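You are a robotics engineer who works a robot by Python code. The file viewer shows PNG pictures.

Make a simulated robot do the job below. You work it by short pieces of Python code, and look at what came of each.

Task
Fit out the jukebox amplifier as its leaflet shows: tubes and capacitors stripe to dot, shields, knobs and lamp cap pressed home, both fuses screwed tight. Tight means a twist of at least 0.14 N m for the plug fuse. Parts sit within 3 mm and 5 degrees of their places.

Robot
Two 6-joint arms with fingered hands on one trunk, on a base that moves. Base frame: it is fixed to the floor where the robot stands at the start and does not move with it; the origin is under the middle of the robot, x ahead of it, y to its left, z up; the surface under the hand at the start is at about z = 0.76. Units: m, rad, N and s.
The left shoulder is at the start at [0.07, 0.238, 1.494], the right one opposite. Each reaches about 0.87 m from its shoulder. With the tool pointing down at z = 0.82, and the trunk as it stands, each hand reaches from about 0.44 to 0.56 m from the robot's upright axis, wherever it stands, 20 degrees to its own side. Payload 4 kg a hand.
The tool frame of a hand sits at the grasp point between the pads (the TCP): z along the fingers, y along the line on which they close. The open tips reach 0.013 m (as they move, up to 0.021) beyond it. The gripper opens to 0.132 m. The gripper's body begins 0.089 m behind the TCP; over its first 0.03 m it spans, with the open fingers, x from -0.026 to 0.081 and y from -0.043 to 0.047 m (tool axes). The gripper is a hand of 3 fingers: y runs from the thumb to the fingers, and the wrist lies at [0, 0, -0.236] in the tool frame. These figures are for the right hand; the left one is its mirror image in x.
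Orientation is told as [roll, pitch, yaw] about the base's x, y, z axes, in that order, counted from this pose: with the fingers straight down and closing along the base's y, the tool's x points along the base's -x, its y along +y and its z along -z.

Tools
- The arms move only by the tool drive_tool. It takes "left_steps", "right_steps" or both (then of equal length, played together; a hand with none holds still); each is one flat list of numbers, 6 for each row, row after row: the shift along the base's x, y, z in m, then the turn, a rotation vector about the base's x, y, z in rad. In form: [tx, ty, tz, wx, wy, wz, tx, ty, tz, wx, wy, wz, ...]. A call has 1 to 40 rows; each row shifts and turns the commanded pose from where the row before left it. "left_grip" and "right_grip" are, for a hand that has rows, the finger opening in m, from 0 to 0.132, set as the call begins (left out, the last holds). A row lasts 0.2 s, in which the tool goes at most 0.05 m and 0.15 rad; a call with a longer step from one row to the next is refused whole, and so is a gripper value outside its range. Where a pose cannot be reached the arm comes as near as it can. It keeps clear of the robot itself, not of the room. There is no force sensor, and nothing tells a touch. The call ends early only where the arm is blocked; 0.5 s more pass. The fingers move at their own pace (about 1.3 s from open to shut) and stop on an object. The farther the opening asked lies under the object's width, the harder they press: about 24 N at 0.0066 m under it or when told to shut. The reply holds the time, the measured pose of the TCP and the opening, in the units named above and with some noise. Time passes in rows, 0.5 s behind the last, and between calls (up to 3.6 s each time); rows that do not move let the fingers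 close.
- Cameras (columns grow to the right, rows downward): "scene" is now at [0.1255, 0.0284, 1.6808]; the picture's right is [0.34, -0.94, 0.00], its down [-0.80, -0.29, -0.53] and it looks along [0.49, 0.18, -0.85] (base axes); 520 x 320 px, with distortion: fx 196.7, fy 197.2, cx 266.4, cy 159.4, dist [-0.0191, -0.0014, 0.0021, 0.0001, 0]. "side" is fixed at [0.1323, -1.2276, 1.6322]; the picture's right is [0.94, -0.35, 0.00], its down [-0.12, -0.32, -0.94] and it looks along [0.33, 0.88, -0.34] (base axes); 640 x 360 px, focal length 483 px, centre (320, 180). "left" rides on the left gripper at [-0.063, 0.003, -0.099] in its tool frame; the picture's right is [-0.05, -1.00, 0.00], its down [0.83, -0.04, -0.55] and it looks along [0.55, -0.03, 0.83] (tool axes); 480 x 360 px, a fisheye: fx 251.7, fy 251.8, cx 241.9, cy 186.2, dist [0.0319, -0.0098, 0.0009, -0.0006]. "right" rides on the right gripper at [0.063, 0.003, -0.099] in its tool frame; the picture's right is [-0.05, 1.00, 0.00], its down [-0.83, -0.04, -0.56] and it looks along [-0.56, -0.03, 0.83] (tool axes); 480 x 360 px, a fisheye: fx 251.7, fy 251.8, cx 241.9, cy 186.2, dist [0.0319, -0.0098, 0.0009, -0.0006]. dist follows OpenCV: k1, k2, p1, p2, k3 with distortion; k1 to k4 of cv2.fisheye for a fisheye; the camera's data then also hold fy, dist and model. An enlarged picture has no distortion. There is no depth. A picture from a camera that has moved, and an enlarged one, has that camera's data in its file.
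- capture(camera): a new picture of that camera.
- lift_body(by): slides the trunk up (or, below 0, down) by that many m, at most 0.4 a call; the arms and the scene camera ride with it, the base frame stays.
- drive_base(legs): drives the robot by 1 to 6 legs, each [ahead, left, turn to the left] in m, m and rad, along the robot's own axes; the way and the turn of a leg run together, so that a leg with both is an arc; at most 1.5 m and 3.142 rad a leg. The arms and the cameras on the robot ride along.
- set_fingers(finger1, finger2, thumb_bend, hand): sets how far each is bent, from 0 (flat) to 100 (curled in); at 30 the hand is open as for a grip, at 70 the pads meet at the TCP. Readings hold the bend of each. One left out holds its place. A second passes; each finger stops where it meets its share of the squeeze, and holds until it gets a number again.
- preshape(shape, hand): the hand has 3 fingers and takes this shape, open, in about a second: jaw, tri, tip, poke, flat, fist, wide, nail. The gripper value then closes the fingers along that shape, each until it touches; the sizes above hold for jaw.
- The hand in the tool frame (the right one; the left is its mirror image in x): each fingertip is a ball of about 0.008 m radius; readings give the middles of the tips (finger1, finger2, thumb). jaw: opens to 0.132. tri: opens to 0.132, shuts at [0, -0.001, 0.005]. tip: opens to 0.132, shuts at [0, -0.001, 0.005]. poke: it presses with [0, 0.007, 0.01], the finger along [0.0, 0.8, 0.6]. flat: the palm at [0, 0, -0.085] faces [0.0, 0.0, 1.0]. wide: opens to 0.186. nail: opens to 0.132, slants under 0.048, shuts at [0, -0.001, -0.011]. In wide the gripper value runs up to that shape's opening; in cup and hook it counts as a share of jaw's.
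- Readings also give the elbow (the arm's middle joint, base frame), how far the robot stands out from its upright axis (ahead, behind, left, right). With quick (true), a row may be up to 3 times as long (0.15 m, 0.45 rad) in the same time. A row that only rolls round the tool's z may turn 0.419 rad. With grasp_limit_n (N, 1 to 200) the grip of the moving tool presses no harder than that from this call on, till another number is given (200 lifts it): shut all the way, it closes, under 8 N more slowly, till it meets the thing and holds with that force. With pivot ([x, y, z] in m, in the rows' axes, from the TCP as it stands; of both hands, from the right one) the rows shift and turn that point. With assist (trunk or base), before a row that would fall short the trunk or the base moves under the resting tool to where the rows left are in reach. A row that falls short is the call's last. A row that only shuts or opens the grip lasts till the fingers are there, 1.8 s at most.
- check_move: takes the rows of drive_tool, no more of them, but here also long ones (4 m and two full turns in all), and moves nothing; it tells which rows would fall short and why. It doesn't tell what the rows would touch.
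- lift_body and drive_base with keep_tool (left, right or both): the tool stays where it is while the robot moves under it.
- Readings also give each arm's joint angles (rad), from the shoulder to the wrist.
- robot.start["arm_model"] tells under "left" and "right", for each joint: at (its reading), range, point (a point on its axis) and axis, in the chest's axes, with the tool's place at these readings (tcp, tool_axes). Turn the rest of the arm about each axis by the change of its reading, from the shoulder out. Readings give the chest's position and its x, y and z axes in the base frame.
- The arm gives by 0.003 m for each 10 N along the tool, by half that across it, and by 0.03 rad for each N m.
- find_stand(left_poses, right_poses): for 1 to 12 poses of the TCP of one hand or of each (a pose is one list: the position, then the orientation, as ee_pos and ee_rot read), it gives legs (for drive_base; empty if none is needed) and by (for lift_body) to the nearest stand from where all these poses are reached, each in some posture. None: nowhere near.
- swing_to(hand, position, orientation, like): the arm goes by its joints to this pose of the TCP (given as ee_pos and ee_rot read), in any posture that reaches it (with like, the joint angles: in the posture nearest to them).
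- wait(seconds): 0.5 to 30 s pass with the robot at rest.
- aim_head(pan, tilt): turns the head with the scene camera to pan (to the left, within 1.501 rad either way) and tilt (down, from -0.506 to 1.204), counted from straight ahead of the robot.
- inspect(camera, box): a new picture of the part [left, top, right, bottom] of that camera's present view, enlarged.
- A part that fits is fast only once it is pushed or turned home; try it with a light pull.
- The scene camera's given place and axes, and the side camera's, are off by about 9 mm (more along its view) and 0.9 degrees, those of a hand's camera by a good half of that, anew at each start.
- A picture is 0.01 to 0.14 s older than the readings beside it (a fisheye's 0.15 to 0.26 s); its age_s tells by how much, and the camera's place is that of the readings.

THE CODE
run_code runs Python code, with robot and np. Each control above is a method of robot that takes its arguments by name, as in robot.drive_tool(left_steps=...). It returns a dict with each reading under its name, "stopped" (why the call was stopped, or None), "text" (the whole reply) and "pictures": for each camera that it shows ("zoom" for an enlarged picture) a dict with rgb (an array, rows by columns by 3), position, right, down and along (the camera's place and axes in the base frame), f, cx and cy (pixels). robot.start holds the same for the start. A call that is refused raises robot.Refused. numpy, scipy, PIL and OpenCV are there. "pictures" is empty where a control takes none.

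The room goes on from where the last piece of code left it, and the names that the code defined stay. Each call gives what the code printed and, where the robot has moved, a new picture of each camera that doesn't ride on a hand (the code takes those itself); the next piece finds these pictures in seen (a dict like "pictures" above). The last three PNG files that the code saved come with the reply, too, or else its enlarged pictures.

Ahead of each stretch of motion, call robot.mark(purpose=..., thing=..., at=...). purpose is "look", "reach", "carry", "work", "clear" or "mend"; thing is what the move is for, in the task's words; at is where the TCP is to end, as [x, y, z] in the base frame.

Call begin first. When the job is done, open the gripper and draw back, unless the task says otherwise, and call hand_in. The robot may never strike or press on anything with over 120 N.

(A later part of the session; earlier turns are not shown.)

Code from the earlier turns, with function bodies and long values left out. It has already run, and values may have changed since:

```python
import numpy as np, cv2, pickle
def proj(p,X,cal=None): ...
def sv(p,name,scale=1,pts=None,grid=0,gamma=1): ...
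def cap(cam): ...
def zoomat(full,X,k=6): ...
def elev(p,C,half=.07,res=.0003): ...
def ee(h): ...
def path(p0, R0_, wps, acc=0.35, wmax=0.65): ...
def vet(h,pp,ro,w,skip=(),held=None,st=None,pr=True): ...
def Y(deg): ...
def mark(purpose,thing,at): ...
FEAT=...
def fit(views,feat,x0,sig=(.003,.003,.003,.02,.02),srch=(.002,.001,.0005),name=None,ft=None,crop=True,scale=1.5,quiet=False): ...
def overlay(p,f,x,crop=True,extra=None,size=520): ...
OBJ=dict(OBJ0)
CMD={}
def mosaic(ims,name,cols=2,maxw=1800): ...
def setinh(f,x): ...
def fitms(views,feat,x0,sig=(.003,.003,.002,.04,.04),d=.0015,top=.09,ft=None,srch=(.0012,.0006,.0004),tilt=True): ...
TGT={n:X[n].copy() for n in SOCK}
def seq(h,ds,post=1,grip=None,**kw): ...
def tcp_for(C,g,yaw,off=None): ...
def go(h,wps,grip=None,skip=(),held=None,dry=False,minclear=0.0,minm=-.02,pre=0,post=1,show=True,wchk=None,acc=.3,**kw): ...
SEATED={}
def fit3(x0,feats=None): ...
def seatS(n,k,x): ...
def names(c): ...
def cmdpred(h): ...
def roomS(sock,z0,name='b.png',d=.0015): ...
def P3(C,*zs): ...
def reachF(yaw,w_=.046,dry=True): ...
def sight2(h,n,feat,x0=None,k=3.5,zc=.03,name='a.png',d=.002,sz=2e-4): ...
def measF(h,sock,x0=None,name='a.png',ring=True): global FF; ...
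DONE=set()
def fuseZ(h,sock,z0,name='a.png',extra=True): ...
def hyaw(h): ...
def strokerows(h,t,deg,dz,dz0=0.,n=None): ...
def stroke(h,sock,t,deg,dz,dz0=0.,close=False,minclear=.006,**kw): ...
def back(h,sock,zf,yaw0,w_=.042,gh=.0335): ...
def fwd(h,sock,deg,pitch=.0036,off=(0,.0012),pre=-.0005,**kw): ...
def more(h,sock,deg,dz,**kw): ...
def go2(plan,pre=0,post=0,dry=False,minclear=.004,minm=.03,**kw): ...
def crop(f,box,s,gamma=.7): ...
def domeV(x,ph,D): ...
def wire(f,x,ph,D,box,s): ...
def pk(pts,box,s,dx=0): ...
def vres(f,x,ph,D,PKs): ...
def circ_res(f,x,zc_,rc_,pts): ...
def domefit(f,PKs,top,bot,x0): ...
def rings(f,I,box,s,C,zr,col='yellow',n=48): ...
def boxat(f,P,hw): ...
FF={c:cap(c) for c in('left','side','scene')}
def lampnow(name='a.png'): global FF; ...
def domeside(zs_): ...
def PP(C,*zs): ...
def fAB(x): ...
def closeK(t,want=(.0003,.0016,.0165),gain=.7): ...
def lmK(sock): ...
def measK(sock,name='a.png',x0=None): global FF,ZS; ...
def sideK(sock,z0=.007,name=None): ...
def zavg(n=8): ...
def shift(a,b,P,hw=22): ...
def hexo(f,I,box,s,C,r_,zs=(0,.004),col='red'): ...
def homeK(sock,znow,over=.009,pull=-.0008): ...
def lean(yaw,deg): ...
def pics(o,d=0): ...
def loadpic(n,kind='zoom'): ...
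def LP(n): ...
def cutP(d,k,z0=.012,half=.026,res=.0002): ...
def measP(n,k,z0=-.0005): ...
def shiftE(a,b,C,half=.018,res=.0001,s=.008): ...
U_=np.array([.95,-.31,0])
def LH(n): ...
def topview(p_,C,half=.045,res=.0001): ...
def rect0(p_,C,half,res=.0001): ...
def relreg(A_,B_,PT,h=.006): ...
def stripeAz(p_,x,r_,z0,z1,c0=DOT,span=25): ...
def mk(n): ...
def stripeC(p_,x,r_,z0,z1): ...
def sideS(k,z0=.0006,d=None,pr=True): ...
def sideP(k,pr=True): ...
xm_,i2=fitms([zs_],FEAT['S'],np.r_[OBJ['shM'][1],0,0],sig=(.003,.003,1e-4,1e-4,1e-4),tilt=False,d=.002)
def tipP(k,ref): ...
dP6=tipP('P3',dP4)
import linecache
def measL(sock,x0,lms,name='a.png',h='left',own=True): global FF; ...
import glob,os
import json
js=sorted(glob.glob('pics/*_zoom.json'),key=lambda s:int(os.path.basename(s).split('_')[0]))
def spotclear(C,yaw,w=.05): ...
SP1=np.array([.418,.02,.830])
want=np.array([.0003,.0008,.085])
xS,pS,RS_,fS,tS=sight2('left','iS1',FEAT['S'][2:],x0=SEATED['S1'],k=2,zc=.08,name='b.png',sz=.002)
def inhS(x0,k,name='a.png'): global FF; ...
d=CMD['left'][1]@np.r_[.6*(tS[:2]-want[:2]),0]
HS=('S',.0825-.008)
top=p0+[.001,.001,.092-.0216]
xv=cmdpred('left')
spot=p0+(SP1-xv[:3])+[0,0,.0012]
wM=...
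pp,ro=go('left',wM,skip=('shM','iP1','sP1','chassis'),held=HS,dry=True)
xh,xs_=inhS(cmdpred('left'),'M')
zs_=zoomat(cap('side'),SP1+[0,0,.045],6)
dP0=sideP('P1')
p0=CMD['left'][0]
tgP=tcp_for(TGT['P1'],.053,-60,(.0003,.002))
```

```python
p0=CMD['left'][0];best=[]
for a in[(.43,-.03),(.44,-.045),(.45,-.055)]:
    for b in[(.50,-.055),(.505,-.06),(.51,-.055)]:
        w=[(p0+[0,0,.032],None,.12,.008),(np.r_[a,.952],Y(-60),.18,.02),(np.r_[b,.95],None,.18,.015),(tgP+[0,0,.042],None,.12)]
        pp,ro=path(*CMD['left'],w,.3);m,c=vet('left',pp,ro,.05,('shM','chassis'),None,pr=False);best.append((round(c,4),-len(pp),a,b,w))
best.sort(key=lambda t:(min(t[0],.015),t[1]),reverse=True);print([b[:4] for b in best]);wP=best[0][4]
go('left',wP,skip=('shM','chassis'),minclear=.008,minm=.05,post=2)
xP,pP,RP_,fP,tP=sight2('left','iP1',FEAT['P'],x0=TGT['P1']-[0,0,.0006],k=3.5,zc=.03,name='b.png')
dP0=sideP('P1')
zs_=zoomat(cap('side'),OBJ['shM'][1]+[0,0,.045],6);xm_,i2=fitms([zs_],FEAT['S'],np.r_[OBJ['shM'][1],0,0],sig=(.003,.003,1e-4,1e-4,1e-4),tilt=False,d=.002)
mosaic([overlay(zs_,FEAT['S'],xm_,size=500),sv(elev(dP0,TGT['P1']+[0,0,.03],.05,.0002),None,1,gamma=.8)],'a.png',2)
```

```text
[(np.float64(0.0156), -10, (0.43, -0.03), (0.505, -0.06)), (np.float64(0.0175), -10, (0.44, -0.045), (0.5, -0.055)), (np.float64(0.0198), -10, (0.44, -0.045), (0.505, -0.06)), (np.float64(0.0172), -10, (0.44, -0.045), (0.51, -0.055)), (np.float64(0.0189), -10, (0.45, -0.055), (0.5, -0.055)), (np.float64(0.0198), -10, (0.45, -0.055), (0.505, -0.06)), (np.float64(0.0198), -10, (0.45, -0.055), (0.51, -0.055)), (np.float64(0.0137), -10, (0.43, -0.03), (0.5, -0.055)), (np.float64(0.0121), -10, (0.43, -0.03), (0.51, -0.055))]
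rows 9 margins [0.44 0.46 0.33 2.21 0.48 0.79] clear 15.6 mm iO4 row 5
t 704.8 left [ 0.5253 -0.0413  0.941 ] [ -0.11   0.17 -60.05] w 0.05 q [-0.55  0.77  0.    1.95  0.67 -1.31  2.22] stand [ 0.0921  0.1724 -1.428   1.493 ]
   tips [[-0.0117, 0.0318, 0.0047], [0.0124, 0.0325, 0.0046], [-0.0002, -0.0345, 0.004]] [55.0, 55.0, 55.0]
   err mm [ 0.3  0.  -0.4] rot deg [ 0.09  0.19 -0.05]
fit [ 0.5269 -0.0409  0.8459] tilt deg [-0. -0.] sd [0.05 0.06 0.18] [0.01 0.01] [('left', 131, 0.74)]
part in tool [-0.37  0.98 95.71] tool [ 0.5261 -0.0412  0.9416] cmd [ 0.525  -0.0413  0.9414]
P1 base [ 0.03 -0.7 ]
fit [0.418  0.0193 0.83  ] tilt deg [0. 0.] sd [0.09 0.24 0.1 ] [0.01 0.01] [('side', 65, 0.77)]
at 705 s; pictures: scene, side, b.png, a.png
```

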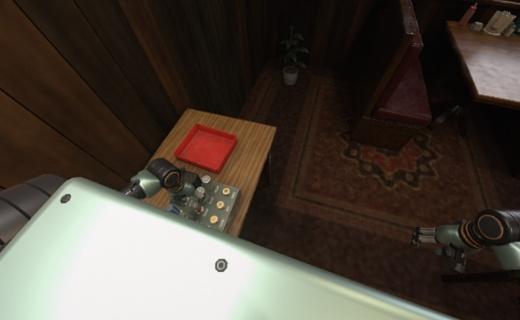

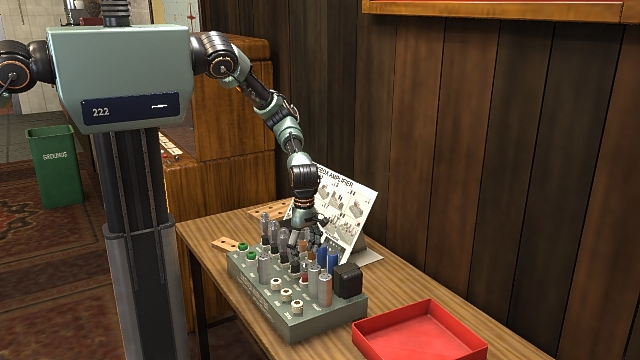

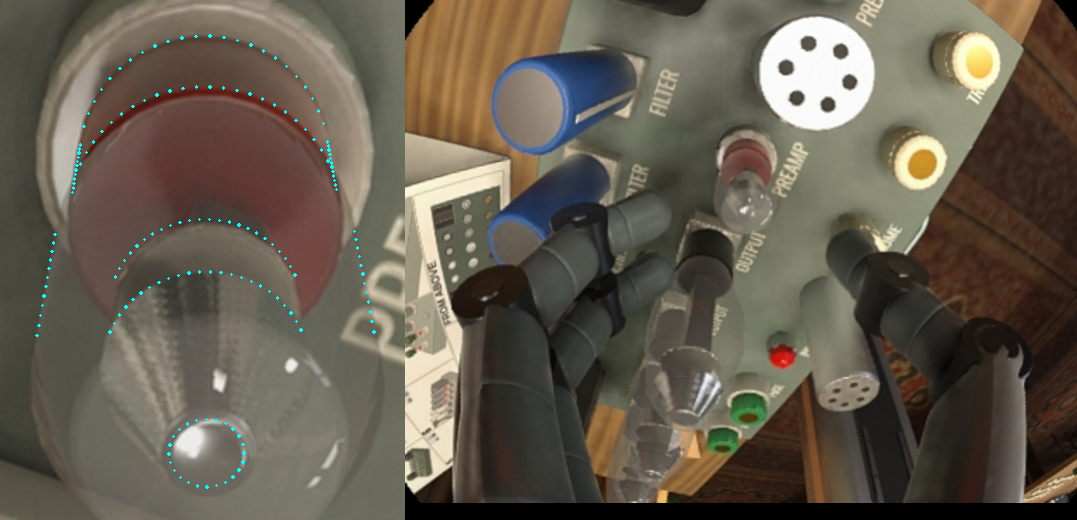

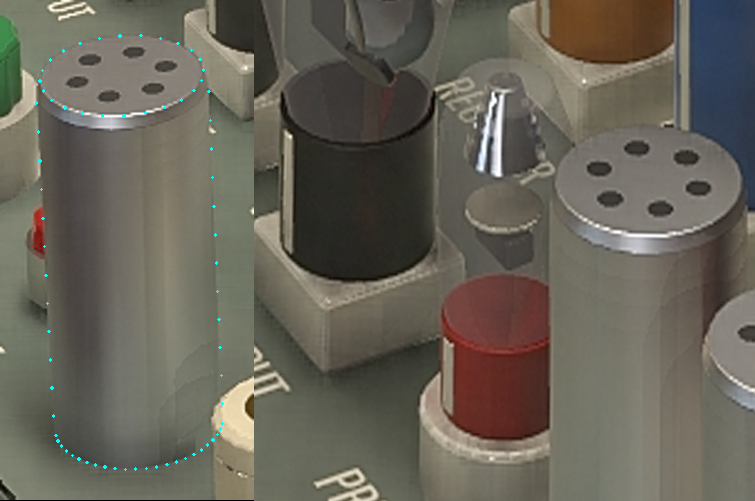

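```python
OBJ['shM']=('S',xm_[:3].copy())
wantP=np.array([.0003,.002,.0535]);d=CMD['left'][1]@(tP-wantP)*[.6,.6,1];p0=CMD['left'][0]
go('left',[(p0+d*[1,1,.3],None,.06,.005),(p0+d,None,.06)],grip=.034,skip=('iP1','sP1'),minclear=.005,post=2,minm=.05,wchk=.036)
xP,pP,RP_,fP,tP=sight2('left','iP1',FEAT['P'],x0=TGT['P1']-[0,0,.0006],k=3,zc=.03,name='b.png',sz=.001)
dP1=tipP('P1',dP0)
d=CMD['left'][1]@np.r_[.6*(tP[:2]-wantP[:2]),0];print(d);assert np.linalg.norm(d)<.002
seq('left',[(d,1),((0,0,0),5)],post=0,grip=0.0,grasp_limit_n=3)
dP2=tipP('P1',dP1)
mosaic([sv(elev(d_,TGT['P1']+[0,0,.04],.045,.00018),None,1,gamma=.8) for d_ in(dP1,dP2)],'a.png',2)
```

```text
rows 5 margins [0.62 0.61 0.57 2.22 0.67 0.79] clear 16.8 mm iO4 row 2
t 706.4 left [ 0.5247 -0.0414  0.8963] [ -0.11   0.17 -60.05] w 0.034 q [-0.48  0.62  0.    1.81  0.57 -1.29  2.09] stand [ 0.0921  0.1724 -1.428   1.4929]
   tips [[-0.0115, 0.0257, 0.0047], [0.012, 0.024, 0.005], [0.0006, -0.0264, 0.0034]] [60.0, 60.0, 59.0]
   err mm [ 0.1  0.6 -2.9] rot deg [ 0.09  0.19 -0.05]
fit [ 0.527  -0.0409  0.8474] tilt deg [-0. -0.] sd [0.05 0.08 0.19] [0.01 0.01] [('left', 136, 0.76)]
part in tool [ 0.26  2.43 50.53] tool [ 0.5252 -0.0424  0.8979] cmd [ 0.5246 -0.042   0.8992]
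P1 base [ 0.17 -0.74]
   tip (np.float64(0.0), np.float64(-0.0), 0.861) plate (np.float64(0.0), np.float64(-0.0), 0.916)
[0.0002 0.0001 0.    ]
t 708.4 left [ 0.5249 -0.043   0.8978] [ -0.11   0.17 -60.05] w 0.02 q [-0.48  0.62  0.    1.81  0.57 -1.29  2.09] stand [ 0.0921  0.1724 -1.428   1.4929]
   tips [[-0.0112, 0.0172, 0.005], [0.0113, 0.0188, 0.0059], [-0.0005, -0.0188, 0.0031]] [64.0, 63.0, 63.0]
   moved mm [ 0.2 -1.6  1.5] err [ 0.  -1.1 -1.4] rot [ 0.09  0.19 -0.05]
P1 base [-0.01 -0.72]
   tip (np.float64(0.0), np.float64(-0.0), 0.941) plate (np.float64(0.0), np.float64(-0.1), 0.824)
at 708 s; pictures: scene, side, b.png, a.png
```

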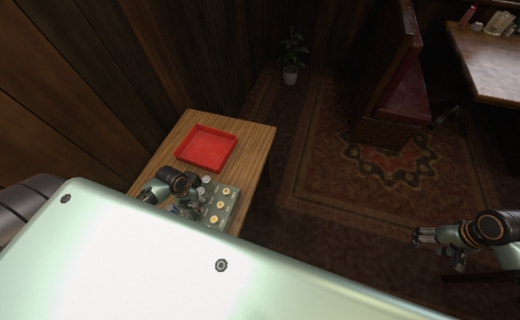

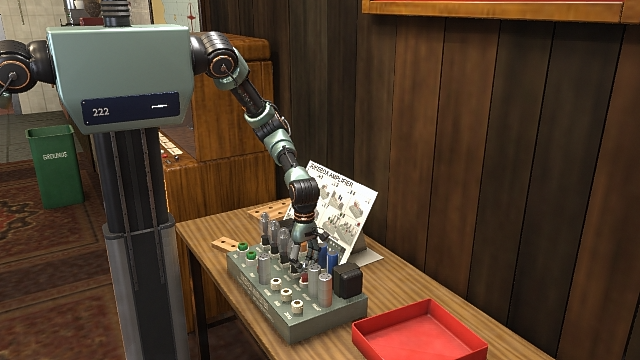

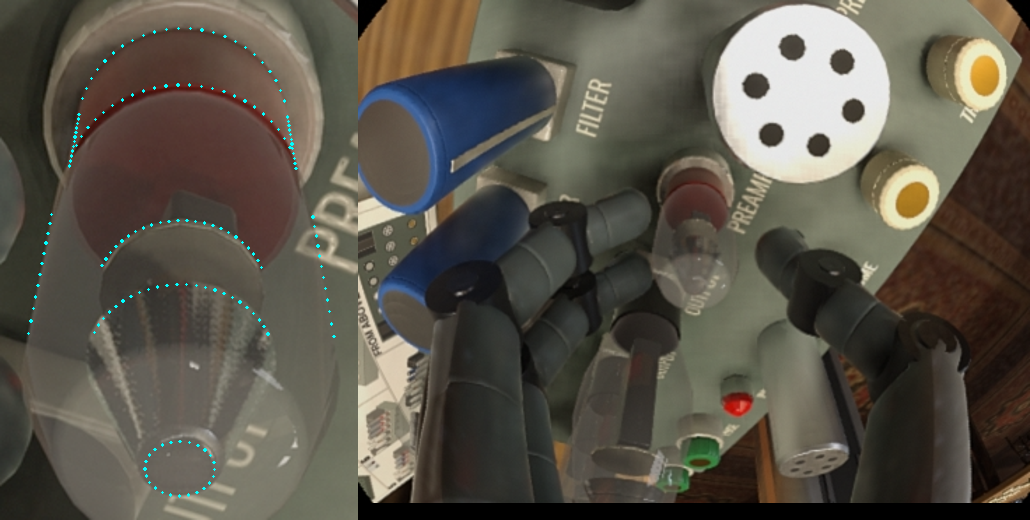

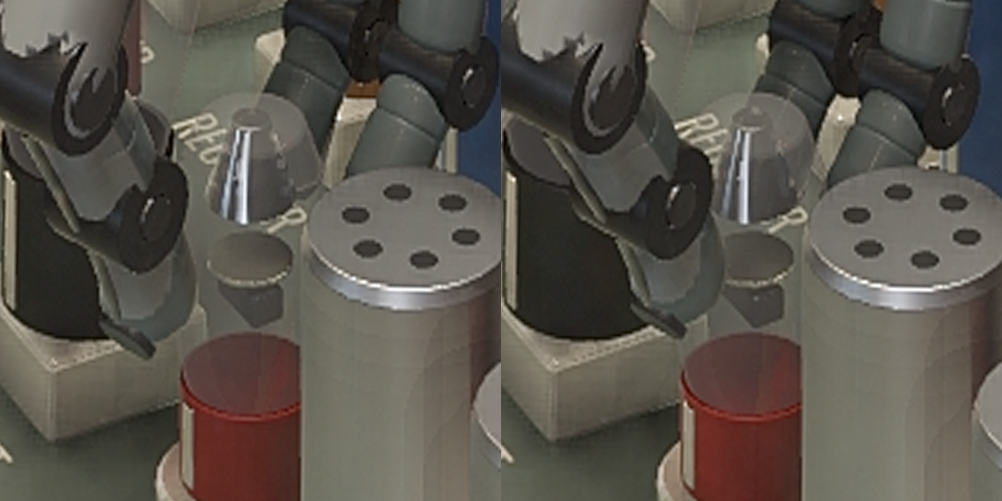

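```python
mark('mend','preamp tube',CMD['left'][0]-[0,0,.002])
seq('left',[((0,0,0),2),((0,0,-.0105),4),((0,0,0),2)],post=0,grip=0.0,grasp_limit_n=200)
dP3=tipP('P1',dP1)
seq('left',[((0,0,.008),3)],post=1)
dP4=tipP('P1',dP1);print('knuckles: pressed->eased',shiftE(dP3,dP4,TGT['P1']-U_*.03+[0,0,.075],half=.012))
mosaic([sv(elev(d_,TGT['P1']+[0,0,.04],.045,.00018),None,1,gamma=.8) for d_ in(dP3,dP4)],'a.png',2)
```

```text
t 710.1 left [ 0.5248 -0.0437  0.8947] [  0.    -0.11 -60.16] w 0.0213 q [-0.47  0.61  0.    1.79  0.56 -1.28  2.08] stand [ 0.0921  0.1724 -1.428   1.4923]
   tips [[-0.0124, 0.0153, 0.0043], [0.0122, 0.0177, 0.0054], [0.0003, -0.0163, 0.0022]] [66.0, 64.0, 64.0]
   moved mm [-0.1 -0.7 -3.1] err [-0.1 -1.8  6. ] rot [-0.1  -0.06 -0.16]
P1 base [ 0.11 -0.73]
   tip (np.float64(0.0), np.float64(-0.0), 0.879) plate (np.float64(0.0), np.float64(-0.1), 0.646)
t 711.4 left [ 0.5254 -0.0427  0.8962] [ -0.06   0.17 -60.22] w 0.0206 q [-0.48  0.62  0.    1.8   0.57 -1.28  2.09] stand [ 0.0921  0.1724 -1.428   1.4922]
   tips [[-0.0124, 0.0153, 0.0043], [0.0122, 0.0177, 0.0054], [0.0003, -0.0171, 0.003]] [66.0, 64.0, 64.0]
   moved mm [0.6 1.  1.5] err [ 0.5 -0.8 -0.5] rot [ 0.12  0.14 -0.22]
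P1 base [ 0.07 -0.67]
   tip (np.float64(0.0), np.float64(-0.0), 0.856) plate (np.float64(0.0), np.float64(-0.1), 0.669)
knuckles: pressed->eased (np.float64(0.9), np.float64(1.7), 0.968)
at 711 s; pictures: scene, side, a.png
```

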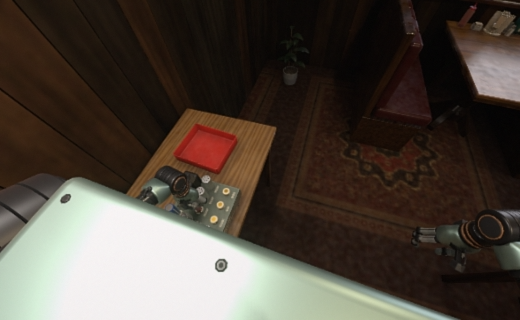

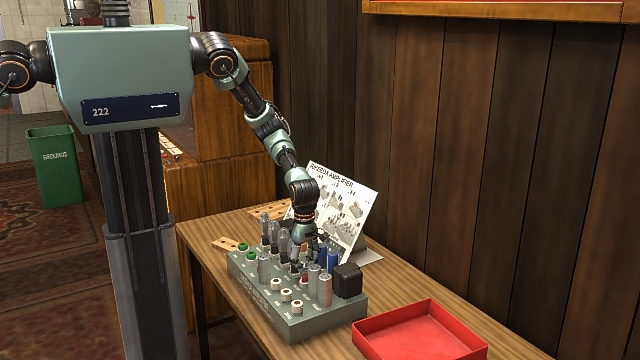

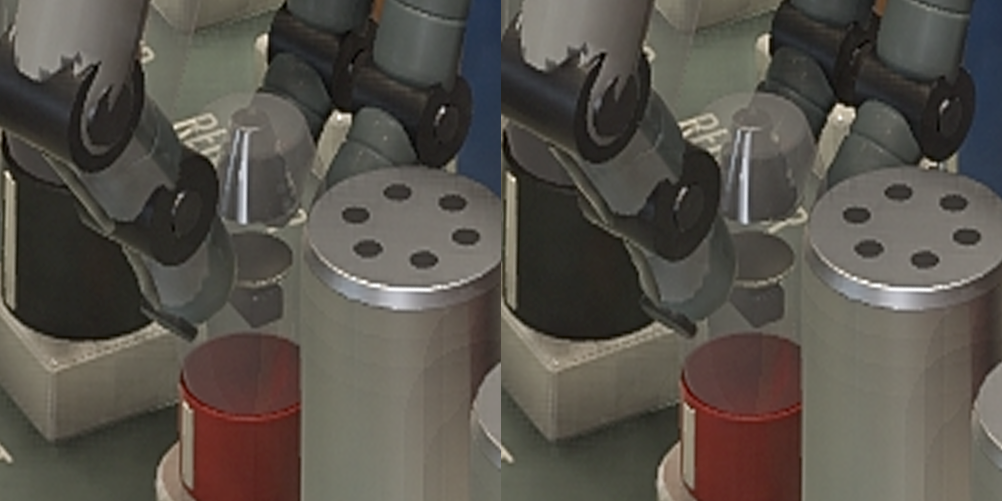

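```python
ks=sorted([k for k in linecache.cache if k.startswith('code')],key=lambda s:int(s[4:]))
print(ks[0],len(ks))
import re
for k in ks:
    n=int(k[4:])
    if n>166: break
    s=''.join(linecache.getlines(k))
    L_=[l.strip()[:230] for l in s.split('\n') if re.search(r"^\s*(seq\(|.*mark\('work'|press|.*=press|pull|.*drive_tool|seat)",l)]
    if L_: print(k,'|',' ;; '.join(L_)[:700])
```

```text
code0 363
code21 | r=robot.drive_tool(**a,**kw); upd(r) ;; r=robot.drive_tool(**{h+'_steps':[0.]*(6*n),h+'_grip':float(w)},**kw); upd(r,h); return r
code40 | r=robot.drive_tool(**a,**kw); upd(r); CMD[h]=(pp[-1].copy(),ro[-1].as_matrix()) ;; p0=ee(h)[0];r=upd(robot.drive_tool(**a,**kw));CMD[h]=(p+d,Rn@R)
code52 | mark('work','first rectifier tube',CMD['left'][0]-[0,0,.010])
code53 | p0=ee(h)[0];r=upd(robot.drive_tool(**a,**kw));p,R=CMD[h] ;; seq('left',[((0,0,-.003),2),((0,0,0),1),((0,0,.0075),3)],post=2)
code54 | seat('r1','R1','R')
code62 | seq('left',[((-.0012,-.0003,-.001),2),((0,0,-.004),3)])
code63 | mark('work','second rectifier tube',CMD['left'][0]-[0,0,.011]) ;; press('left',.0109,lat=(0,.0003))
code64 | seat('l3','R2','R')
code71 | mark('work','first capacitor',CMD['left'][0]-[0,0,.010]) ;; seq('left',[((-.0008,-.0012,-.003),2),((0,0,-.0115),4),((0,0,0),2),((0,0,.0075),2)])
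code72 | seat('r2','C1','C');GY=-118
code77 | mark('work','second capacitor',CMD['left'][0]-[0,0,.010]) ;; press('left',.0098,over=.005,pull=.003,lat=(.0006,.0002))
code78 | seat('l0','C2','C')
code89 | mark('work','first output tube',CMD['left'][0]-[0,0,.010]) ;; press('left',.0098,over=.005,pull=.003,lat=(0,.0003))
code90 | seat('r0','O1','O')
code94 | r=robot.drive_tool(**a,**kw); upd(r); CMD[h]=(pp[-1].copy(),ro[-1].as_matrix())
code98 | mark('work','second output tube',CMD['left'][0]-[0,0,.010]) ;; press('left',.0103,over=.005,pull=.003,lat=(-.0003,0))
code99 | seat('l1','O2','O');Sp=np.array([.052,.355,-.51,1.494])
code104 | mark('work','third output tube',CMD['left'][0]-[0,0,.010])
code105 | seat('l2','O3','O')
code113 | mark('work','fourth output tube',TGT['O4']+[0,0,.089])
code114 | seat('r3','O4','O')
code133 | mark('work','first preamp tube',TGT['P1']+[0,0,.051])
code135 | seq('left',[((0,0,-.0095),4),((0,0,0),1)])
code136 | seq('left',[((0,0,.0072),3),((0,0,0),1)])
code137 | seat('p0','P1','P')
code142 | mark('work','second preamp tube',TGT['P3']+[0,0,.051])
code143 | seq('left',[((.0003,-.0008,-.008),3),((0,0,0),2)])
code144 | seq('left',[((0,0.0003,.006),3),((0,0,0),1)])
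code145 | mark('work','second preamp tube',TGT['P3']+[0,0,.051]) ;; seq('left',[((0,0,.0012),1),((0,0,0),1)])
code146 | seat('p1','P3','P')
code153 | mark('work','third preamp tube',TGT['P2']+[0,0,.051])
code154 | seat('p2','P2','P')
at 711 s; pictures: none, as the robot has not moved
```

```python
print({k:(FEAT[k]) for k in('R','C','O')})
META={}
for j in js:
    d=json.load(open(j));n=int(os.path.basename(j).split('_')[0])
    if abs(d['position'][1]+1.2276)>.01 or d['f']<1500: continue
    d={k:(np.array(v_) if isinstance(v_,list) else v_) for k,v_ in d.items()};d['cam']='side';d['rgb']=np.zeros((360,640,3),np.uint8);META[n]=d
for k in('R1','R2','C1','C2','O1','O2','O3','O4','P2'):
    L_=[]
    for n,d in META.items():
        if n>1500: continue
        px=proj(d,TGT[k]+[0,0,.02])[0]
        if abs(px[0]-320)<10 and 100<px[1]<290: L_.append((n,int(px[1])))
    print(k,L_)
```

```text
{'R': [('c', 0.0003, 0.016, 'low'), ('s', 0.003, 0.027, 0.016, 0.016), ('c', 0.1009, 0.004, 'all'), ('c', 0.0863, 0.0107, 'front'), ('c', 0.0744, 0.01, 'front'), ('s', 0.045, 0.085, 0.0177, 0.0177)], 'C': [('c', 0.0004, 0.0171, 'low'), ('s', 0.004, 0.071, 0.0171, 0.0171), ('c', 0.0768, 0.0137, 'all')], 'O': [('c', 0.0003, 0.0161, 'low'), ('s', 0.003, 0.027, 0.0161, 0.0161), ('c', 0.1166, 0.0051, 'all'), ('c', 0.1023, 0.0138, 'front'), ('c', 0.0904, 0.013, 'front'), ('s', 0.045, 0.07, 0.0178, 0.0223)]}
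R1 [(25, 147), (253, 237), (296, 225), (298, 177), (315, 207), (317, 159), (333, 195), (335, 147), (351, 195), (353, 147)]
R2 [(28, 146), (263, 146), (394, 224), (396, 176), (414, 218), (416, 170), (435, 212), (437, 164), (454, 194), (456, 146)]
C1 [(31, 142), (268, 148), (499, 226), (501, 178), (519, 214), (521, 166), (539, 196), (541, 148)]
C2 [(34, 139), (581, 229), (583, 175), (601, 217), (603, 163), (621, 199), (623, 145)]
O1 [(37, 145), (264, 151), (662, 223), (664, 175), (679, 217), (681, 175), (696, 211), (698, 163), (712, 193), (714, 145)]
O2 [(40, 147), (89, 279), (265, 147), (801, 225), (803, 171), (819, 213), (821, 165), (836, 195), (838, 147)]
O3 [(42, 147), (266, 147), (883, 231), (885, 177), (901, 213), (903, 165), (918, 195), (920, 147)]
O4 [(44, 145), (94, 145), (267, 145), (966, 229), (968, 175), (984, 217), (986, 169), (1001, 199), (1003, 145)]
P2 [(50, 141), (93, 146), (1013, 146), (1031, 146), (1318, 230), (1320, 176), (1329, 224), (1331, 170), (1337, 206), (1339, 170), (1345, 194), (1347, 158), (1354, 182), (1356, 141)]
at 711 s; pictures: none, as the robot has not moved
```

```python
PULL={'R1':(351,353,333,335),'R2':(454,456),'C1':(539,541),'C2':(621,623),'O1':(712,714),'O2':(836,838),'O3':(918,920),'O4':(1001,1003),'P2':(1345,1347)}
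LATER={}
ims=[]
for k,ns in PULL.items():
    # a later picture of the same part, after release, without the hand
    later=[n for n,d in META.items() if n>ns[1]+2 and 120<proj(d,TGT[k]+[0,0,.02])[0][0]<520 and 60<proj(d,TGT[k]+[0,0,.02])[0][1]<300]
    out=[]
    for n in later[:4]:
        out.append((n,)+tuple(float(v_) for v_ in shiftE(LP(n),LP(ns[0]),TGT[k]+[0,0,.018],half=.012,s=.004)))
    print(k,'pull picture vs later',out)
    ims.append(sv(elev(LP(ns[0]),TGT[k]+[0,0,.01],.035,.0002),None,1,gamma=.8))
mosaic(ims,'a.png',5)
```

```text
R1 pull picture vs later [(375, -0.1, -0.1, 0.772), (394, 0.1, 0.1, 0.818), (396, 0.0, 0.1, 0.784), (414, 0.1, 0.2, 0.815)]
R2 pull picture vs later [(499, 0.1, -0.0, 0.747), (501, 0.1, -0.0, 0.744), (519, 0.0, -0.0, 0.7), (521, -0.1, -0.1, 0.686)]
C1 pull picture vs later [(581, 2.2, -0.6, 0.904), (583, 3.0, 1.4, 0.884), (601, 2.8, -0.6, 0.897), (603, 3.0, -0.6, 0.893)]
C2 pull picture vs later [(1013, 0.1, -0.0, 0.872), (1026, 0.1, -0.0, 0.898), (1027, 0.1, -0.0, 0.897), (1028, 0.1, -0.0, 0.897)]
O1 pull picture vs later [(746, -0.1, -0.0, 0.91), (748, -0.1, -0.0, 0.905), (801, 0.0, -0.0, 0.768), (803, 0.0, -0.0, 0.727)]
O2 pull picture vs later [(883, 0.0, -0.0, 0.83), (885, 0.0, 0.1, 0.851), (901, 0.0, 0.1, 0.808), (903, 0.0, 0.1, 0.805)]
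O3 pull picture vs later [(966, 0.0, -0.0, 0.961), (968, 0.0, -0.0, 0.938), (984, 0.0, -0.0, 0.902), (986, 0.0, -0.0, 0.901)]
O4 pull picture vs later [(1026, 0.0, -0.0, 0.982), (1027, 0.0, -0.0, 0.982), (1028, 0.0, -0.0, 0.982), (1098, 0.0, -0.0, 0.949)]
P2 pull picture vs later [(1354, 0.0, 4.0, 0.494), (1356, 0.1, 4.0, 0.5), (1510, -0.1, 4.0, 0.559), (1532, 0.0, 4.0, 0.565)]
at 711 s; pictures: a.png
```

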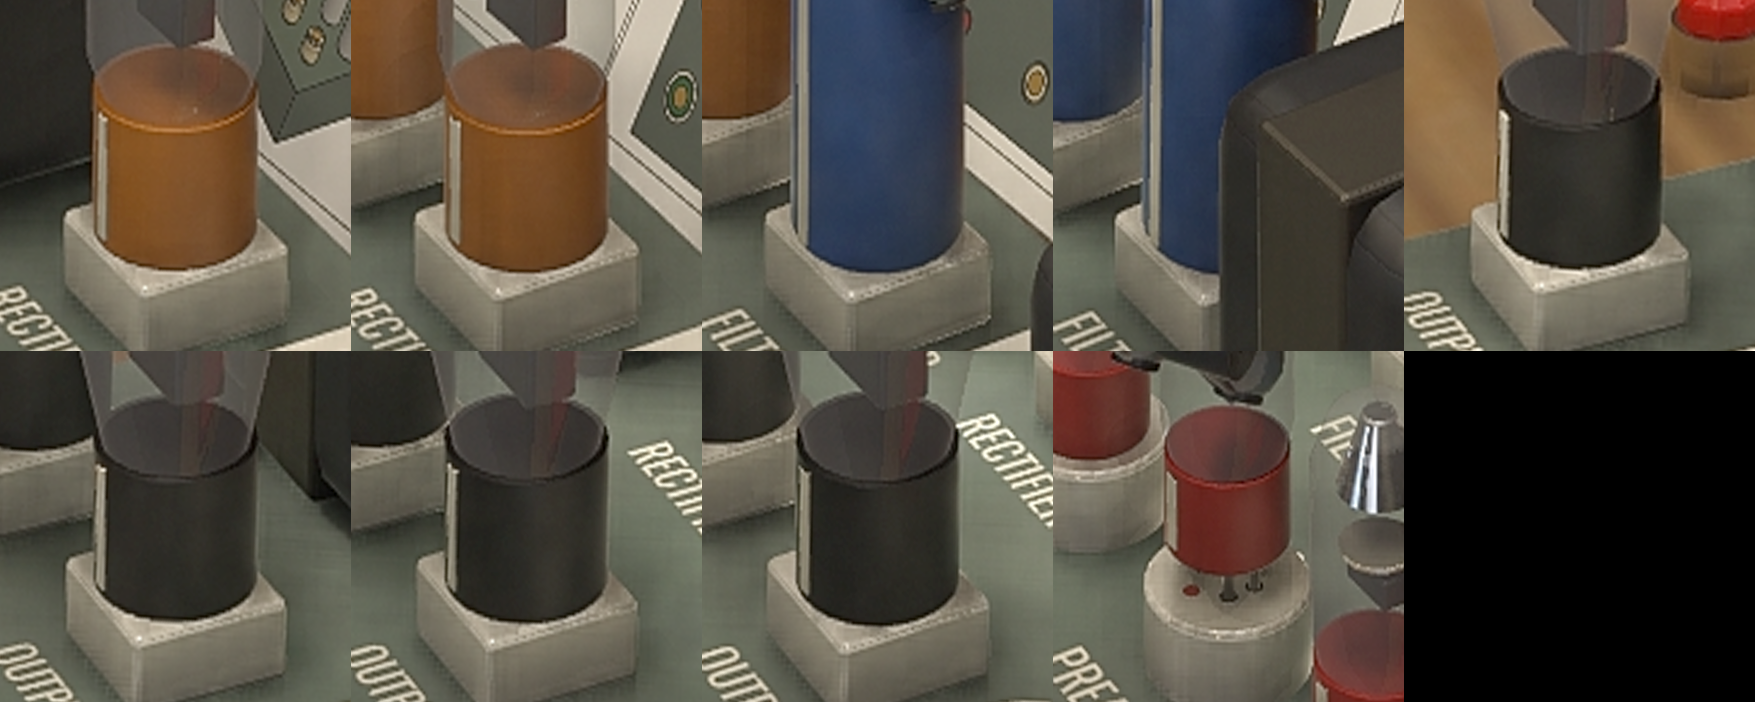

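```python
for n in(581,583,601,603,621): print('C1',n,shiftE(LP(n),LP(539),TGT['C1']-U_*.012+[0,0,.0],half=.008,s=.003),shiftE(LP(n),LP(541),TGT['C1']+[0,0,.074],half=.008,s=.003))
for n in(1510,1532,1549): print('P2',n,shiftE(LP(n),LP(1354),TGT['P2']+[0,0,.012],half=.012,s=.003),shiftE(LP(n),LP(1354),TGT['P2']+[0,0,.058],half=.007,s=.003))
ims=[sv(elev(LP(n),TGT[k]+[0,0,.03],.055,.00025),None,1,gamma=.8) for k,n in(('C1',539),('C1',581),('P2',1354),('P2',1532))];mosaic(ims,'a.png',4)
print('S2 pull picture vs now',shiftE(zoomat(cap('side'),TGT['S2']+[0,0,.045],6),LP(1761),TGT['S2']+[0,0,.089],half=.014,s=.003),'S1',shiftE(LP(2728),LP(1603),TGT['S1']+[0,0,.089],half=.014,s=.003),shiftE(LP(2728),LP(1585),TGT['S1']+[0,0,.089],half=.014,s=.003),shiftE(LP(2728),LP(1567),TGT['S1']+[0,0,.089],half=.014,s=.003),'S3',shiftE(LP(2732),LP(1874),TGT['S3']+[0,0,.089],half=.014,s=.003))
```

```text
C1 581 (np.float64(0.1), np.float64(-0.0), 0.969) (np.float64(-1.4), np.float64(0.5), 0.532)
C1 583 (np.float64(0.1), np.float64(-0.0), 0.976) (np.float64(-1.2), np.float64(0.5), 0.534)
C1 601 (np.float64(0.1), np.float64(-0.0), 0.972) (np.float64(-3.0), np.float64(2.6), 0.407)
C1 603 (np.float64(0.1), np.float64(-0.0), 0.967) (np.float64(-3.0), np.float64(3.0), 0.415)
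C1 621 (np.float64(0.1), np.float64(-0.0), 0.971) (np.float64(3.0), np.float64(-3.0), 0.289)
P2 1510 (np.float64(0.0), np.float64(-0.1), 0.864) (np.float64(-2.6), np.float64(-3.0), 0.104)
P2 1532 (np.float64(0.0), np.float64(-0.2), 0.857) (np.float64(-3.0), np.float64(-3.0), 0.122)
P2 1549 (np.float64(0.0), np.float64(-0.2), 0.844) (np.float64(-2.6), np.float64(-3.0), 0.116)
S2 pull picture vs now (np.float64(0.3), np.float64(-0.0), 0.227) S1 (np.float64(0.3), np.float64(-0.0), 0.295) (np.float64(0.4), np.float64(-0.0), 0.271) (np.float64(1.1), np.float64(-0.3), 0.265) S3 (np.float64(-0.8), np.float64(3.0), 0.257)
at 711 s; pictures: a.png
```

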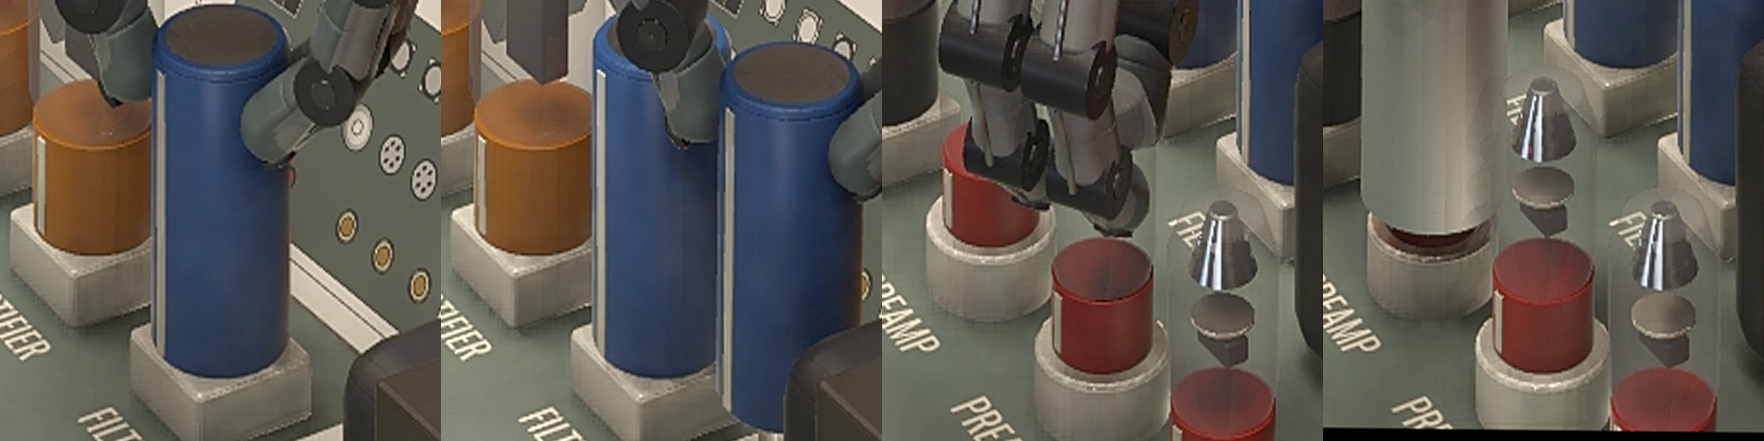

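```python
for k,ref in(('P1',dP1),('P3',dP6),('P2',LP(1532))):
    for n,d in META.items():
        if not 1050<n<1360: continue
        px=proj(d,TGT[k]+[0,0,.02])[0]
        if abs(px[0]-320)<10 and 165<px[1]<215:
            a=LP(n);print(k,n,int(px[1]),'basetop',shiftE(ref,a,TGT[k]-U_*.008+[0,0,.022],half=.007,s=.006),'plate',shiftE(ref,a,TGT[k]+[0,0,.036],half=.006,s=.006),'tip',shiftE(ref,a,TGT[k]+[0,0,.06],half=.007,s=.006))
```

```text
P1 1100 189 basetop (np.float64(-5.1), np.float64(1.0), 0.398) plate (np.float64(-0.6), np.float64(1.7), 0.411) tip (np.float64(-5.2), np.float64(0.4), 0.387)
P1 1116 165 basetop (np.float64(-1.5), np.float64(-6.0), 0.362) plate (np.float64(0.3), np.float64(4.9), 0.543) tip (np.float64(0.3), np.float64(6.0), 0.423)
P1 1130 213 basetop (np.float64(-0.5), np.float64(6.0), 0.408) plate (np.float64(-0.3), np.float64(1.0), 0.552) tip (np.float64(0.0), np.float64(6.0), 0.587)
P1 1145 195 basetop (np.float64(-0.4), np.float64(4.8), 0.788) plate (np.float64(-0.5), np.float64(4.7), 0.731) tip (np.float64(-0.6), np.float64(4.6), 0.812)
P1 1160 207 basetop (np.float64(-0.3), np.float64(4.8), 0.741) plate (np.float64(-0.5), np.float64(4.7), 0.761) tip (np.float64(-0.6), np.float64(4.7), 0.812)
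P1 1175 201 basetop (np.float64(0.1), np.float64(0.1), 0.722) plate (np.float64(0.0), np.float64(-0.1), 0.779) tip (np.float64(0.1), np.float64(-0.0), 0.912)
P1 1191 201 basetop (np.float64(0.0), np.float64(0.1), 0.716) plate (np.float64(-0.1), np.float64(-0.0), 0.818) tip (np.float64(0.0), np.float64(-0.0), 0.912)
P3 1224 180 basetop (np.float64(4.4), np.float64(3.8), 0.694) plate (np.float64(2.5), np.float64(-3.9), 0.354) tip (np.float64(6.0), np.float64(6.0), 0.286)
P3 1237 168 basetop (np.float64(-2.4), np.float64(6.0), 0.678) plate (np.float64(-6.0), np.float64(4.9), 0.344) tip (np.float64(1.4), np.float64(2.7), 0.322)
P3 1248 198 basetop (np.float64(-3.4), np.float64(6.0), 0.672) plate (np.float64(-5.5), np.float64(-1.1), 0.335) tip (np.float64(-5.9), np.float64(5.1), 0.389)
P3 1261 198 basetop (np.float64(0.3), np.float64(-0.7), 0.722) plate (np.float64(4.2), np.float64(4.4), 0.545) tip (np.float64(-4.9), np.float64(5.9), 0.41)
P3 1274 198 basetop (np.float64(0.1), np.float64(-0.1), 0.713) plate (np.float64(3.7), np.float64(5.7), 0.547) tip (np.float64(-5.4), np.float64(6.0), 0.434)
P3 1287 198 basetop (np.float64(0.2), np.float64(-0.1), 0.712) plate (np.float64(3.6), np.float64(6.0), 0.539) tip (np.float64(-4.9), np.float64(6.0), 0.413)
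P2 1320 176 basetop (np.float64(2.4), np.float64(6.0), 0.353) plate (np.float64(-5.8), np.float64(-1.3), 0.252) tip (np.float64(-3.5), np.float64(6.0), 0.334)
P2 1331 170 basetop (np.float64(2.9), np.float64(4.9), 0.443) plate (np.float64(0.2), np.float64(6.0), 0.292) tip (np.float64(0.2), np.float64(5.7), 0.361)
P2 1337 206 basetop (np.float64(2.8), np.float64(5.0), 0.439) plate (np.float64(-1.9), np.float64(6.0), 0.278) tip (np.float64(-2.8), np.float64(3.2), 0.362)
P2 1339 170 basetop (np.float64(2.9), np.float64(4.9), 0.443) plate (np.float64(0.2), np.float64(6.0), 0.293) tip (np.float64(0.1), np.float64(5.7), 0.358)
P2 1345 194 basetop (np.float64(-2.2), np.float64(6.0), 0.525) plate (np.float64(-4.0), np.float64(0.5), 0.533) tip (np.float64(-3.4), np.float64(-4.9), 0.398)
P2 1354 182 basetop (np.float64(-0.1), np.float64(-0.1), 0.717) plate (np.float64(-2.2), np.float64(6.0), 0.462) tip (np.float64(-0.5), np.float64(-6.0), 0.169)
at 711 s; pictures: none, as the robot has not moved
```

```python
sel=[n for n in META if 1255<n<1360];print(sel)
ref=dP6
for n in sel+[1510,1532,1549]:
    a=LP(n);px=proj(a,TGT['P3']+[0,0,.02])[0]
    if not(60<px[0]<580 and 60<px[1]<300): continue
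    x,_=fit([a],FEAT['P'][:3],np.r_[TGT['P3']-[0,0,.0006],0,0],sig=(.001,.00005,.002,1e-4,.03),srch=(.001,.0005,.0003),quiet=True)
    print(n,'P3',((x[:3]-TGT['P3'])*1000).round(2)[[0,2]],np.degrees(x[4]).round(2),'stripe',shiftE(ref,a,TGT['P3']-U_*.011+[0,0,.014],half=.005,s=.002),'top',shiftE(ref,a,TGT['P3']+[0,0,.021],half=.009,s=.002))
ims=[sv(elev(LP(n),TGT['P3']+[0,0,.03],.045,.00025),None,1,gamma=.8) for n in(1261,1274,1287,1300,1320) if n in META]+[sv(elev(dP6,TGT['P3']+[0,0,.03],.045,.00025),None,1,gamma=.8)];mosaic(ims,'a.png',3)
```

```text
[1261, 1263, 1274, 1276, 1287, 1289, 1318, 1320, 1329, 1331, 1337, 1339, 1345, 1347, 1354, 1356]
1261 P3 [ 0.02 -0.64] -0.28 stripe (np.float64(0.3), np.float64(-0.1), 0.703) top (np.float64(0.2), np.float64(-0.0), 0.659)
1263 P3 [ 0.09 -0.66] -0.43 stripe (np.float64(0.2), np.float64(-0.0), 0.69) top (np.float64(0.2), np.float64(-0.0), 0.649)
1274 P3 [-0.02 -0.37] -0.21 stripe (np.float64(0.1), np.float64(-0.0), 0.742) top (np.float64(0.0), np.float64(0.4), 0.718)
1276 P3 [-0.01 -0.37] -0.24 stripe (np.float64(0.1), np.float64(0.3), 0.779) top (np.float64(0.0), np.float64(0.4), 0.693)
1287 P3 [-0.01 -0.32] -0.28 stripe (np.float64(0.2), np.float64(0.1), 0.736) top (np.float64(0.0), np.float64(0.4), 0.706)
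1289 P3 [-0.02 -0.3 ] -0.23 stripe (np.float64(0.2), np.float64(0.1), 0.748) top (np.float64(0.0), np.float64(0.4), 0.695)
1318 P3 [-0.01 -0.78] -0.03 stripe (np.float64(0.2), np.float64(-0.3), 0.735) top (np.float64(0.1), np.float64(-0.0), 0.847)
1320 P3 [-0.04 -0.81] 0.13 stripe (np.float64(0.1), np.float64(-0.2), 0.737) top (np.float64(0.1), np.float64(-0.0), 0.849)
1329 P3 [-0.04 -0.77] -0.03 stripe (np.float64(0.1), np.float64(-0.0), 0.76) top (np.float64(0.1), np.float64(-0.0), 0.865)
1331 P3 [-0.01 -0.8 ] 0.03 stripe (np.float64(0.2), np.float64(-0.3), 0.72) top (np.float64(0.0), np.float64(-0.0), 0.871)
1337 P3 [-0.03 -0.76] 0.06 stripe (np.float64(0.2), np.float64(-0.3), 0.732) top (np.float64(0.1), np.float64(-0.0), 0.87)
1339 P3 [-0.01 -0.8 ] 0.04 stripe (np.float64(0.2), np.float64(-0.3), 0.719) top (np.float64(0.0), np.float64(-0.0), 0.87)
1345 P3 [-0.07 -0.79] 0.09 stripe (np.float64(0.1), np.float64(-0.3), 0.731) top (np.float64(0.1), np.float64(-0.0), 0.867)
1347 P3 [-0.05 -0.79] 0.08 stripe (np.float64(0.2), np.float64(-0.2), 0.72) top (np.float64(0.1), np.float64(-0.0), 0.874)
1354 P3 [-0.05 -0.82] 0.21 stripe (np.float64(0.2), np.float64(-0.3), 0.737) top (np.float64(0.1), np.float64(-0.0), 0.868)
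1356 P3 [-0.1  -0.77] 0.25 stripe (np.float64(0.1), np.float64(-0.0), 0.741) top (np.float64(0.1), np.float64(-0.0), 0.863)
1510 P3 [ 0.04 -0.69] -0.22 stripe (np.float64(0.1), np.float64(-0.0), 0.697) top (np.float64(0.1), np.float64(-0.1), 0.856)
at 711 s; pictures: a.png
```

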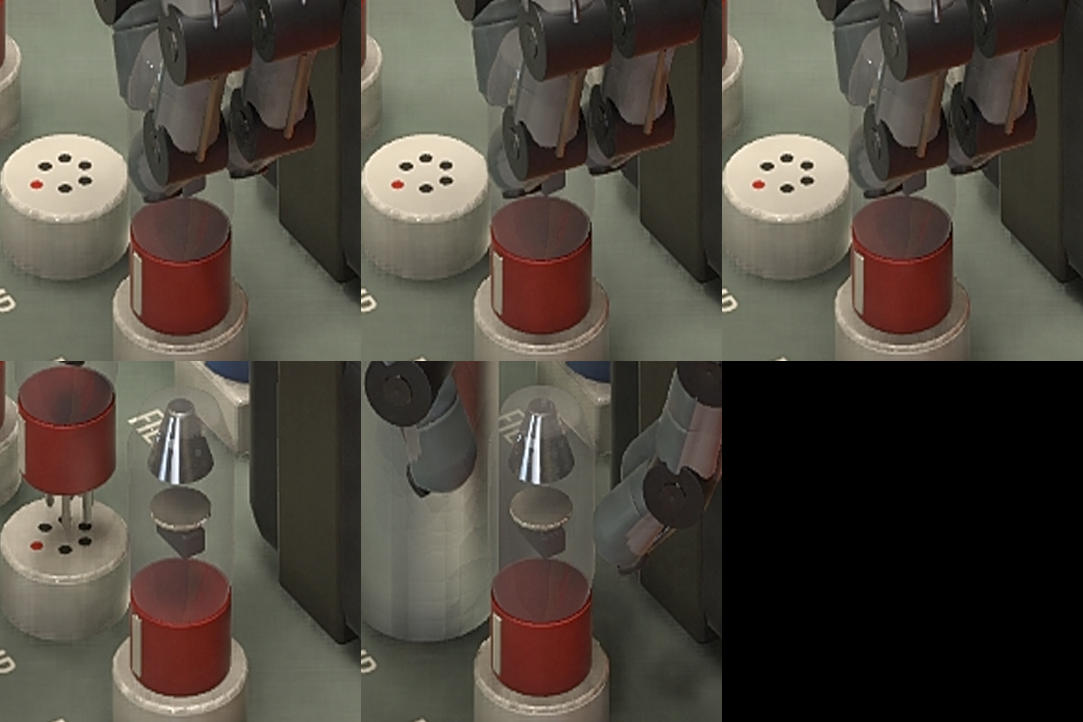

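```python
p0=CMD['left'][0];mark('clear','preamp tube',p0+[0,0,.045])
seq('left',[((0,0,0),2)],post=0,grip=.036)
dP6=tipP('P1',dP1)
tg=tcp_for(OBJ['shM'][1],.085,-60,(.0003,.001));mark('mend','shield',tg)
w=[(p0+[0,0,.035],None,.12,.008),(np.array([.505,-.06,.95]),None,.18,.015),(np.array([.44,-.045,.955]),None,.18,.02),(tg+[0,-.003,.04],None,.15,.005),(tg+[0,0,.03],None,.1)]
go('left',w,grip=.05,skip=('iP1','sP1'),minclear=.008,minm=.05,post=2)
xS,pS,RS_,fS,tS=sight2('left','shM',FEAT['S'][2:],k=2.5,zc=.08,name='b.png')
d=CMD['left'][1]@(tS-want)*[.6,.6,1];print(d)
```

```text
t 712.7 left [ 0.5254 -0.0423  0.8963] [ -0.06   0.17 -60.22] w 0.0348 q [-0.48  0.62  0.    1.8   0.57 -1.28  2.09] stand [ 0.0921  0.1724 -1.428   1.4922]
   tips [[-0.0123, 0.0271, 0.006], [0.0111, 0.0259, 0.0044], [0.0004, -0.0276, 0.0035]] [59.0, 59.0, 60.0]
   moved mm [0.  0.4 0.1] err [ 0.5 -0.4 -0.4] rot [ 0.12  0.14 -0.22]
P1 base [ 0.14 -0.73]
   tip (np.float64(0.0), np.float64(-0.0), 0.985) plate (np.float64(0.0), np.float64(-0.0), 0.984)
rows 9 margins [0.42 0.55 0.3  2.26 0.46 0.81] clear 15.2 mm iC2 row 0
t 715.2 left [0.4202 0.0191 0.946 ] [ -0.06   0.11 -60.22] w 0.0481 q [-0.74  0.42  0.    2.2   0.31 -1.42  2.2 ] stand [ 0.0921  0.1724 -1.428   1.4924]
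   tips [[-0.012, 0.032, 0.0051], [0.0123, 0.0329, 0.0049], [0.0003, -0.034, 0.0032]] [55.0, 55.0, 55.0]
   err mm [2.9 0.6 1. ] rot deg [ 0.07  0.11 -0.22]
fit [0.4183 0.0198 0.83  ] tilt deg [ 0. -0.] sd [0.1  0.13 0.18] [0.01 0.01] [('left', 20, 0.95)]
part in tool [  1.25  -0.21 116.21] tool [0.4194 0.0187 0.9462] cmd [0.4173 0.0185 0.945 ]
[-0.0008  0.0002 -0.0312]
at 715 s; pictures: scene, side, b.png
```

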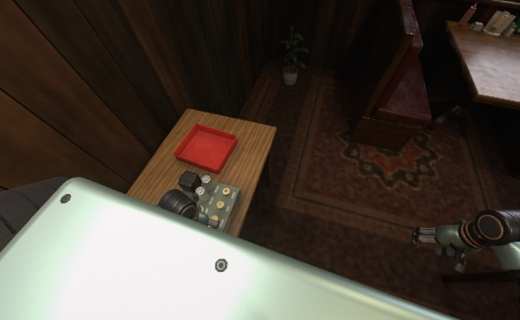

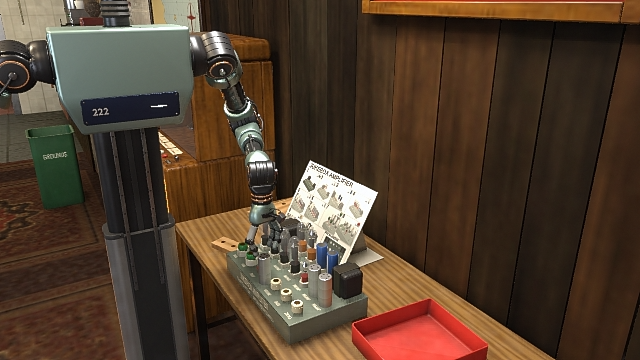

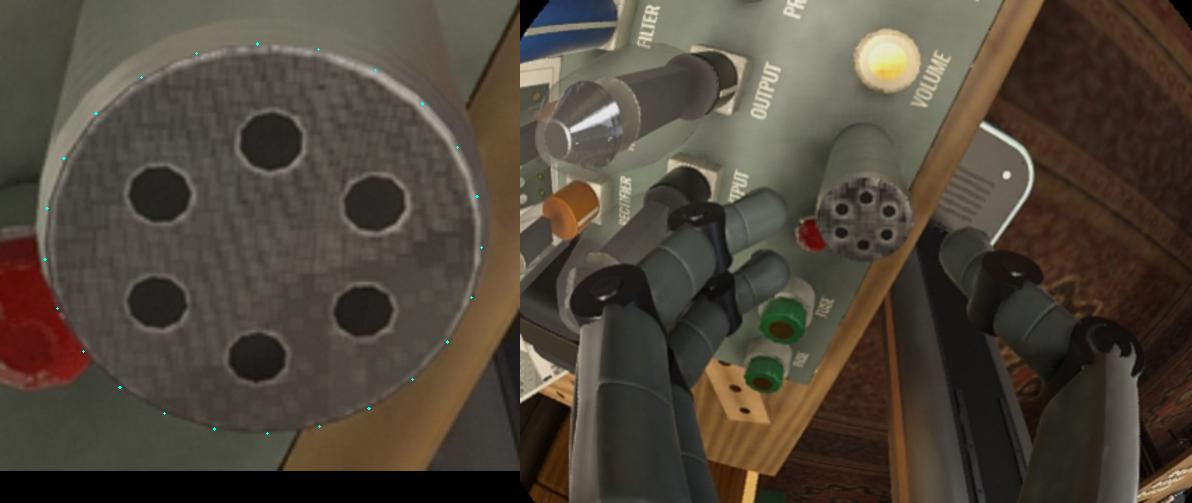

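```python
go('left',[(CMD['left'][0]+[.0001,.0004,-.0308],None,.06)],skip=('shM',),minclear=.005,post=2,minm=.05)
xS,pS,RS_,fS,tS=sight2('left','shM',FEAT['S'][2:],x0=xS,k=2,zc=.08,name='b.png',sz=.002)
assert np.linalg.norm(tS[:2]-want[:2])<.0025
seq('left',[((0,0,0),5)],post=0,grip=0.0)
TGT['M']=SP1.copy();xh,xs_=inhS(np.r_[xS[:3]+[0,0,.0015],0,0],'M');TGT.pop('M');
```

```text
rows 4 margins [0.42 0.49 0.32 2.58 0.57 0.83] clear 19.6 mm iO4 row 4
t 716.5 left [0.4188 0.0188 0.9147] [ -0.06   0.11 -60.22] w 0.0481 q [-0.71  0.34  0.    2.1   0.26 -1.37  2.12] stand [ 0.0921  0.1724 -1.428   1.4924]
   tips [[-0.012, 0.032, 0.0051], [0.0123, 0.0329, 0.0049], [0.0003, -0.034, 0.0032]] [55.0, 55.0, 55.0]
   err mm [ 1.4 -0.1  0.5] rot deg [ 0.07  0.11 -0.22]
fit [0.4167 0.0216 0.8284] tilt deg [-0. -0.] sd [0.19 0.21 0.36] [0.01 0.01] [('left', 21, 0.9)]
part in tool [ 2.05  1.36 88.06] tool [0.4168 0.019  0.9165] cmd [0.4174 0.0189 0.9142]
t 718.5 left [0.4188 0.0191 0.9147] [ -0.06   0.11 -60.22] w 0.0308 q [-0.71  0.34  0.    2.1   0.26 -1.37  2.12] stand [ 0.0921  0.1724 -1.428   1.4924]
   tips [[-0.0116, 0.0234, 0.005], [0.0124, 0.0247, 0.0051], [0.0001, -0.0228, 0.0034]] [61.0, 60.0, 61.0]
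   moved mm [0.  0.3 0. ] err [1.4 0.2 0.5] rot [ 0.07  0.11 -0.22]
fit [0.4161 0.0204 0.8316] tilt deg [-0.6   1.76] sd [0.13 0.14 0.3 ] [0.13 0.16] [('left', 54, 0.94)]
in hand [ 1.1  -0.01 84.84] [-0.22  1.72]
hand [-1.92  0.42  1.55] [-0.6   1.76] side [-0.73  0.42  0.51] [-0.6   1.47]
at 719 s; pictures: scene, side, b.png, a.png
```

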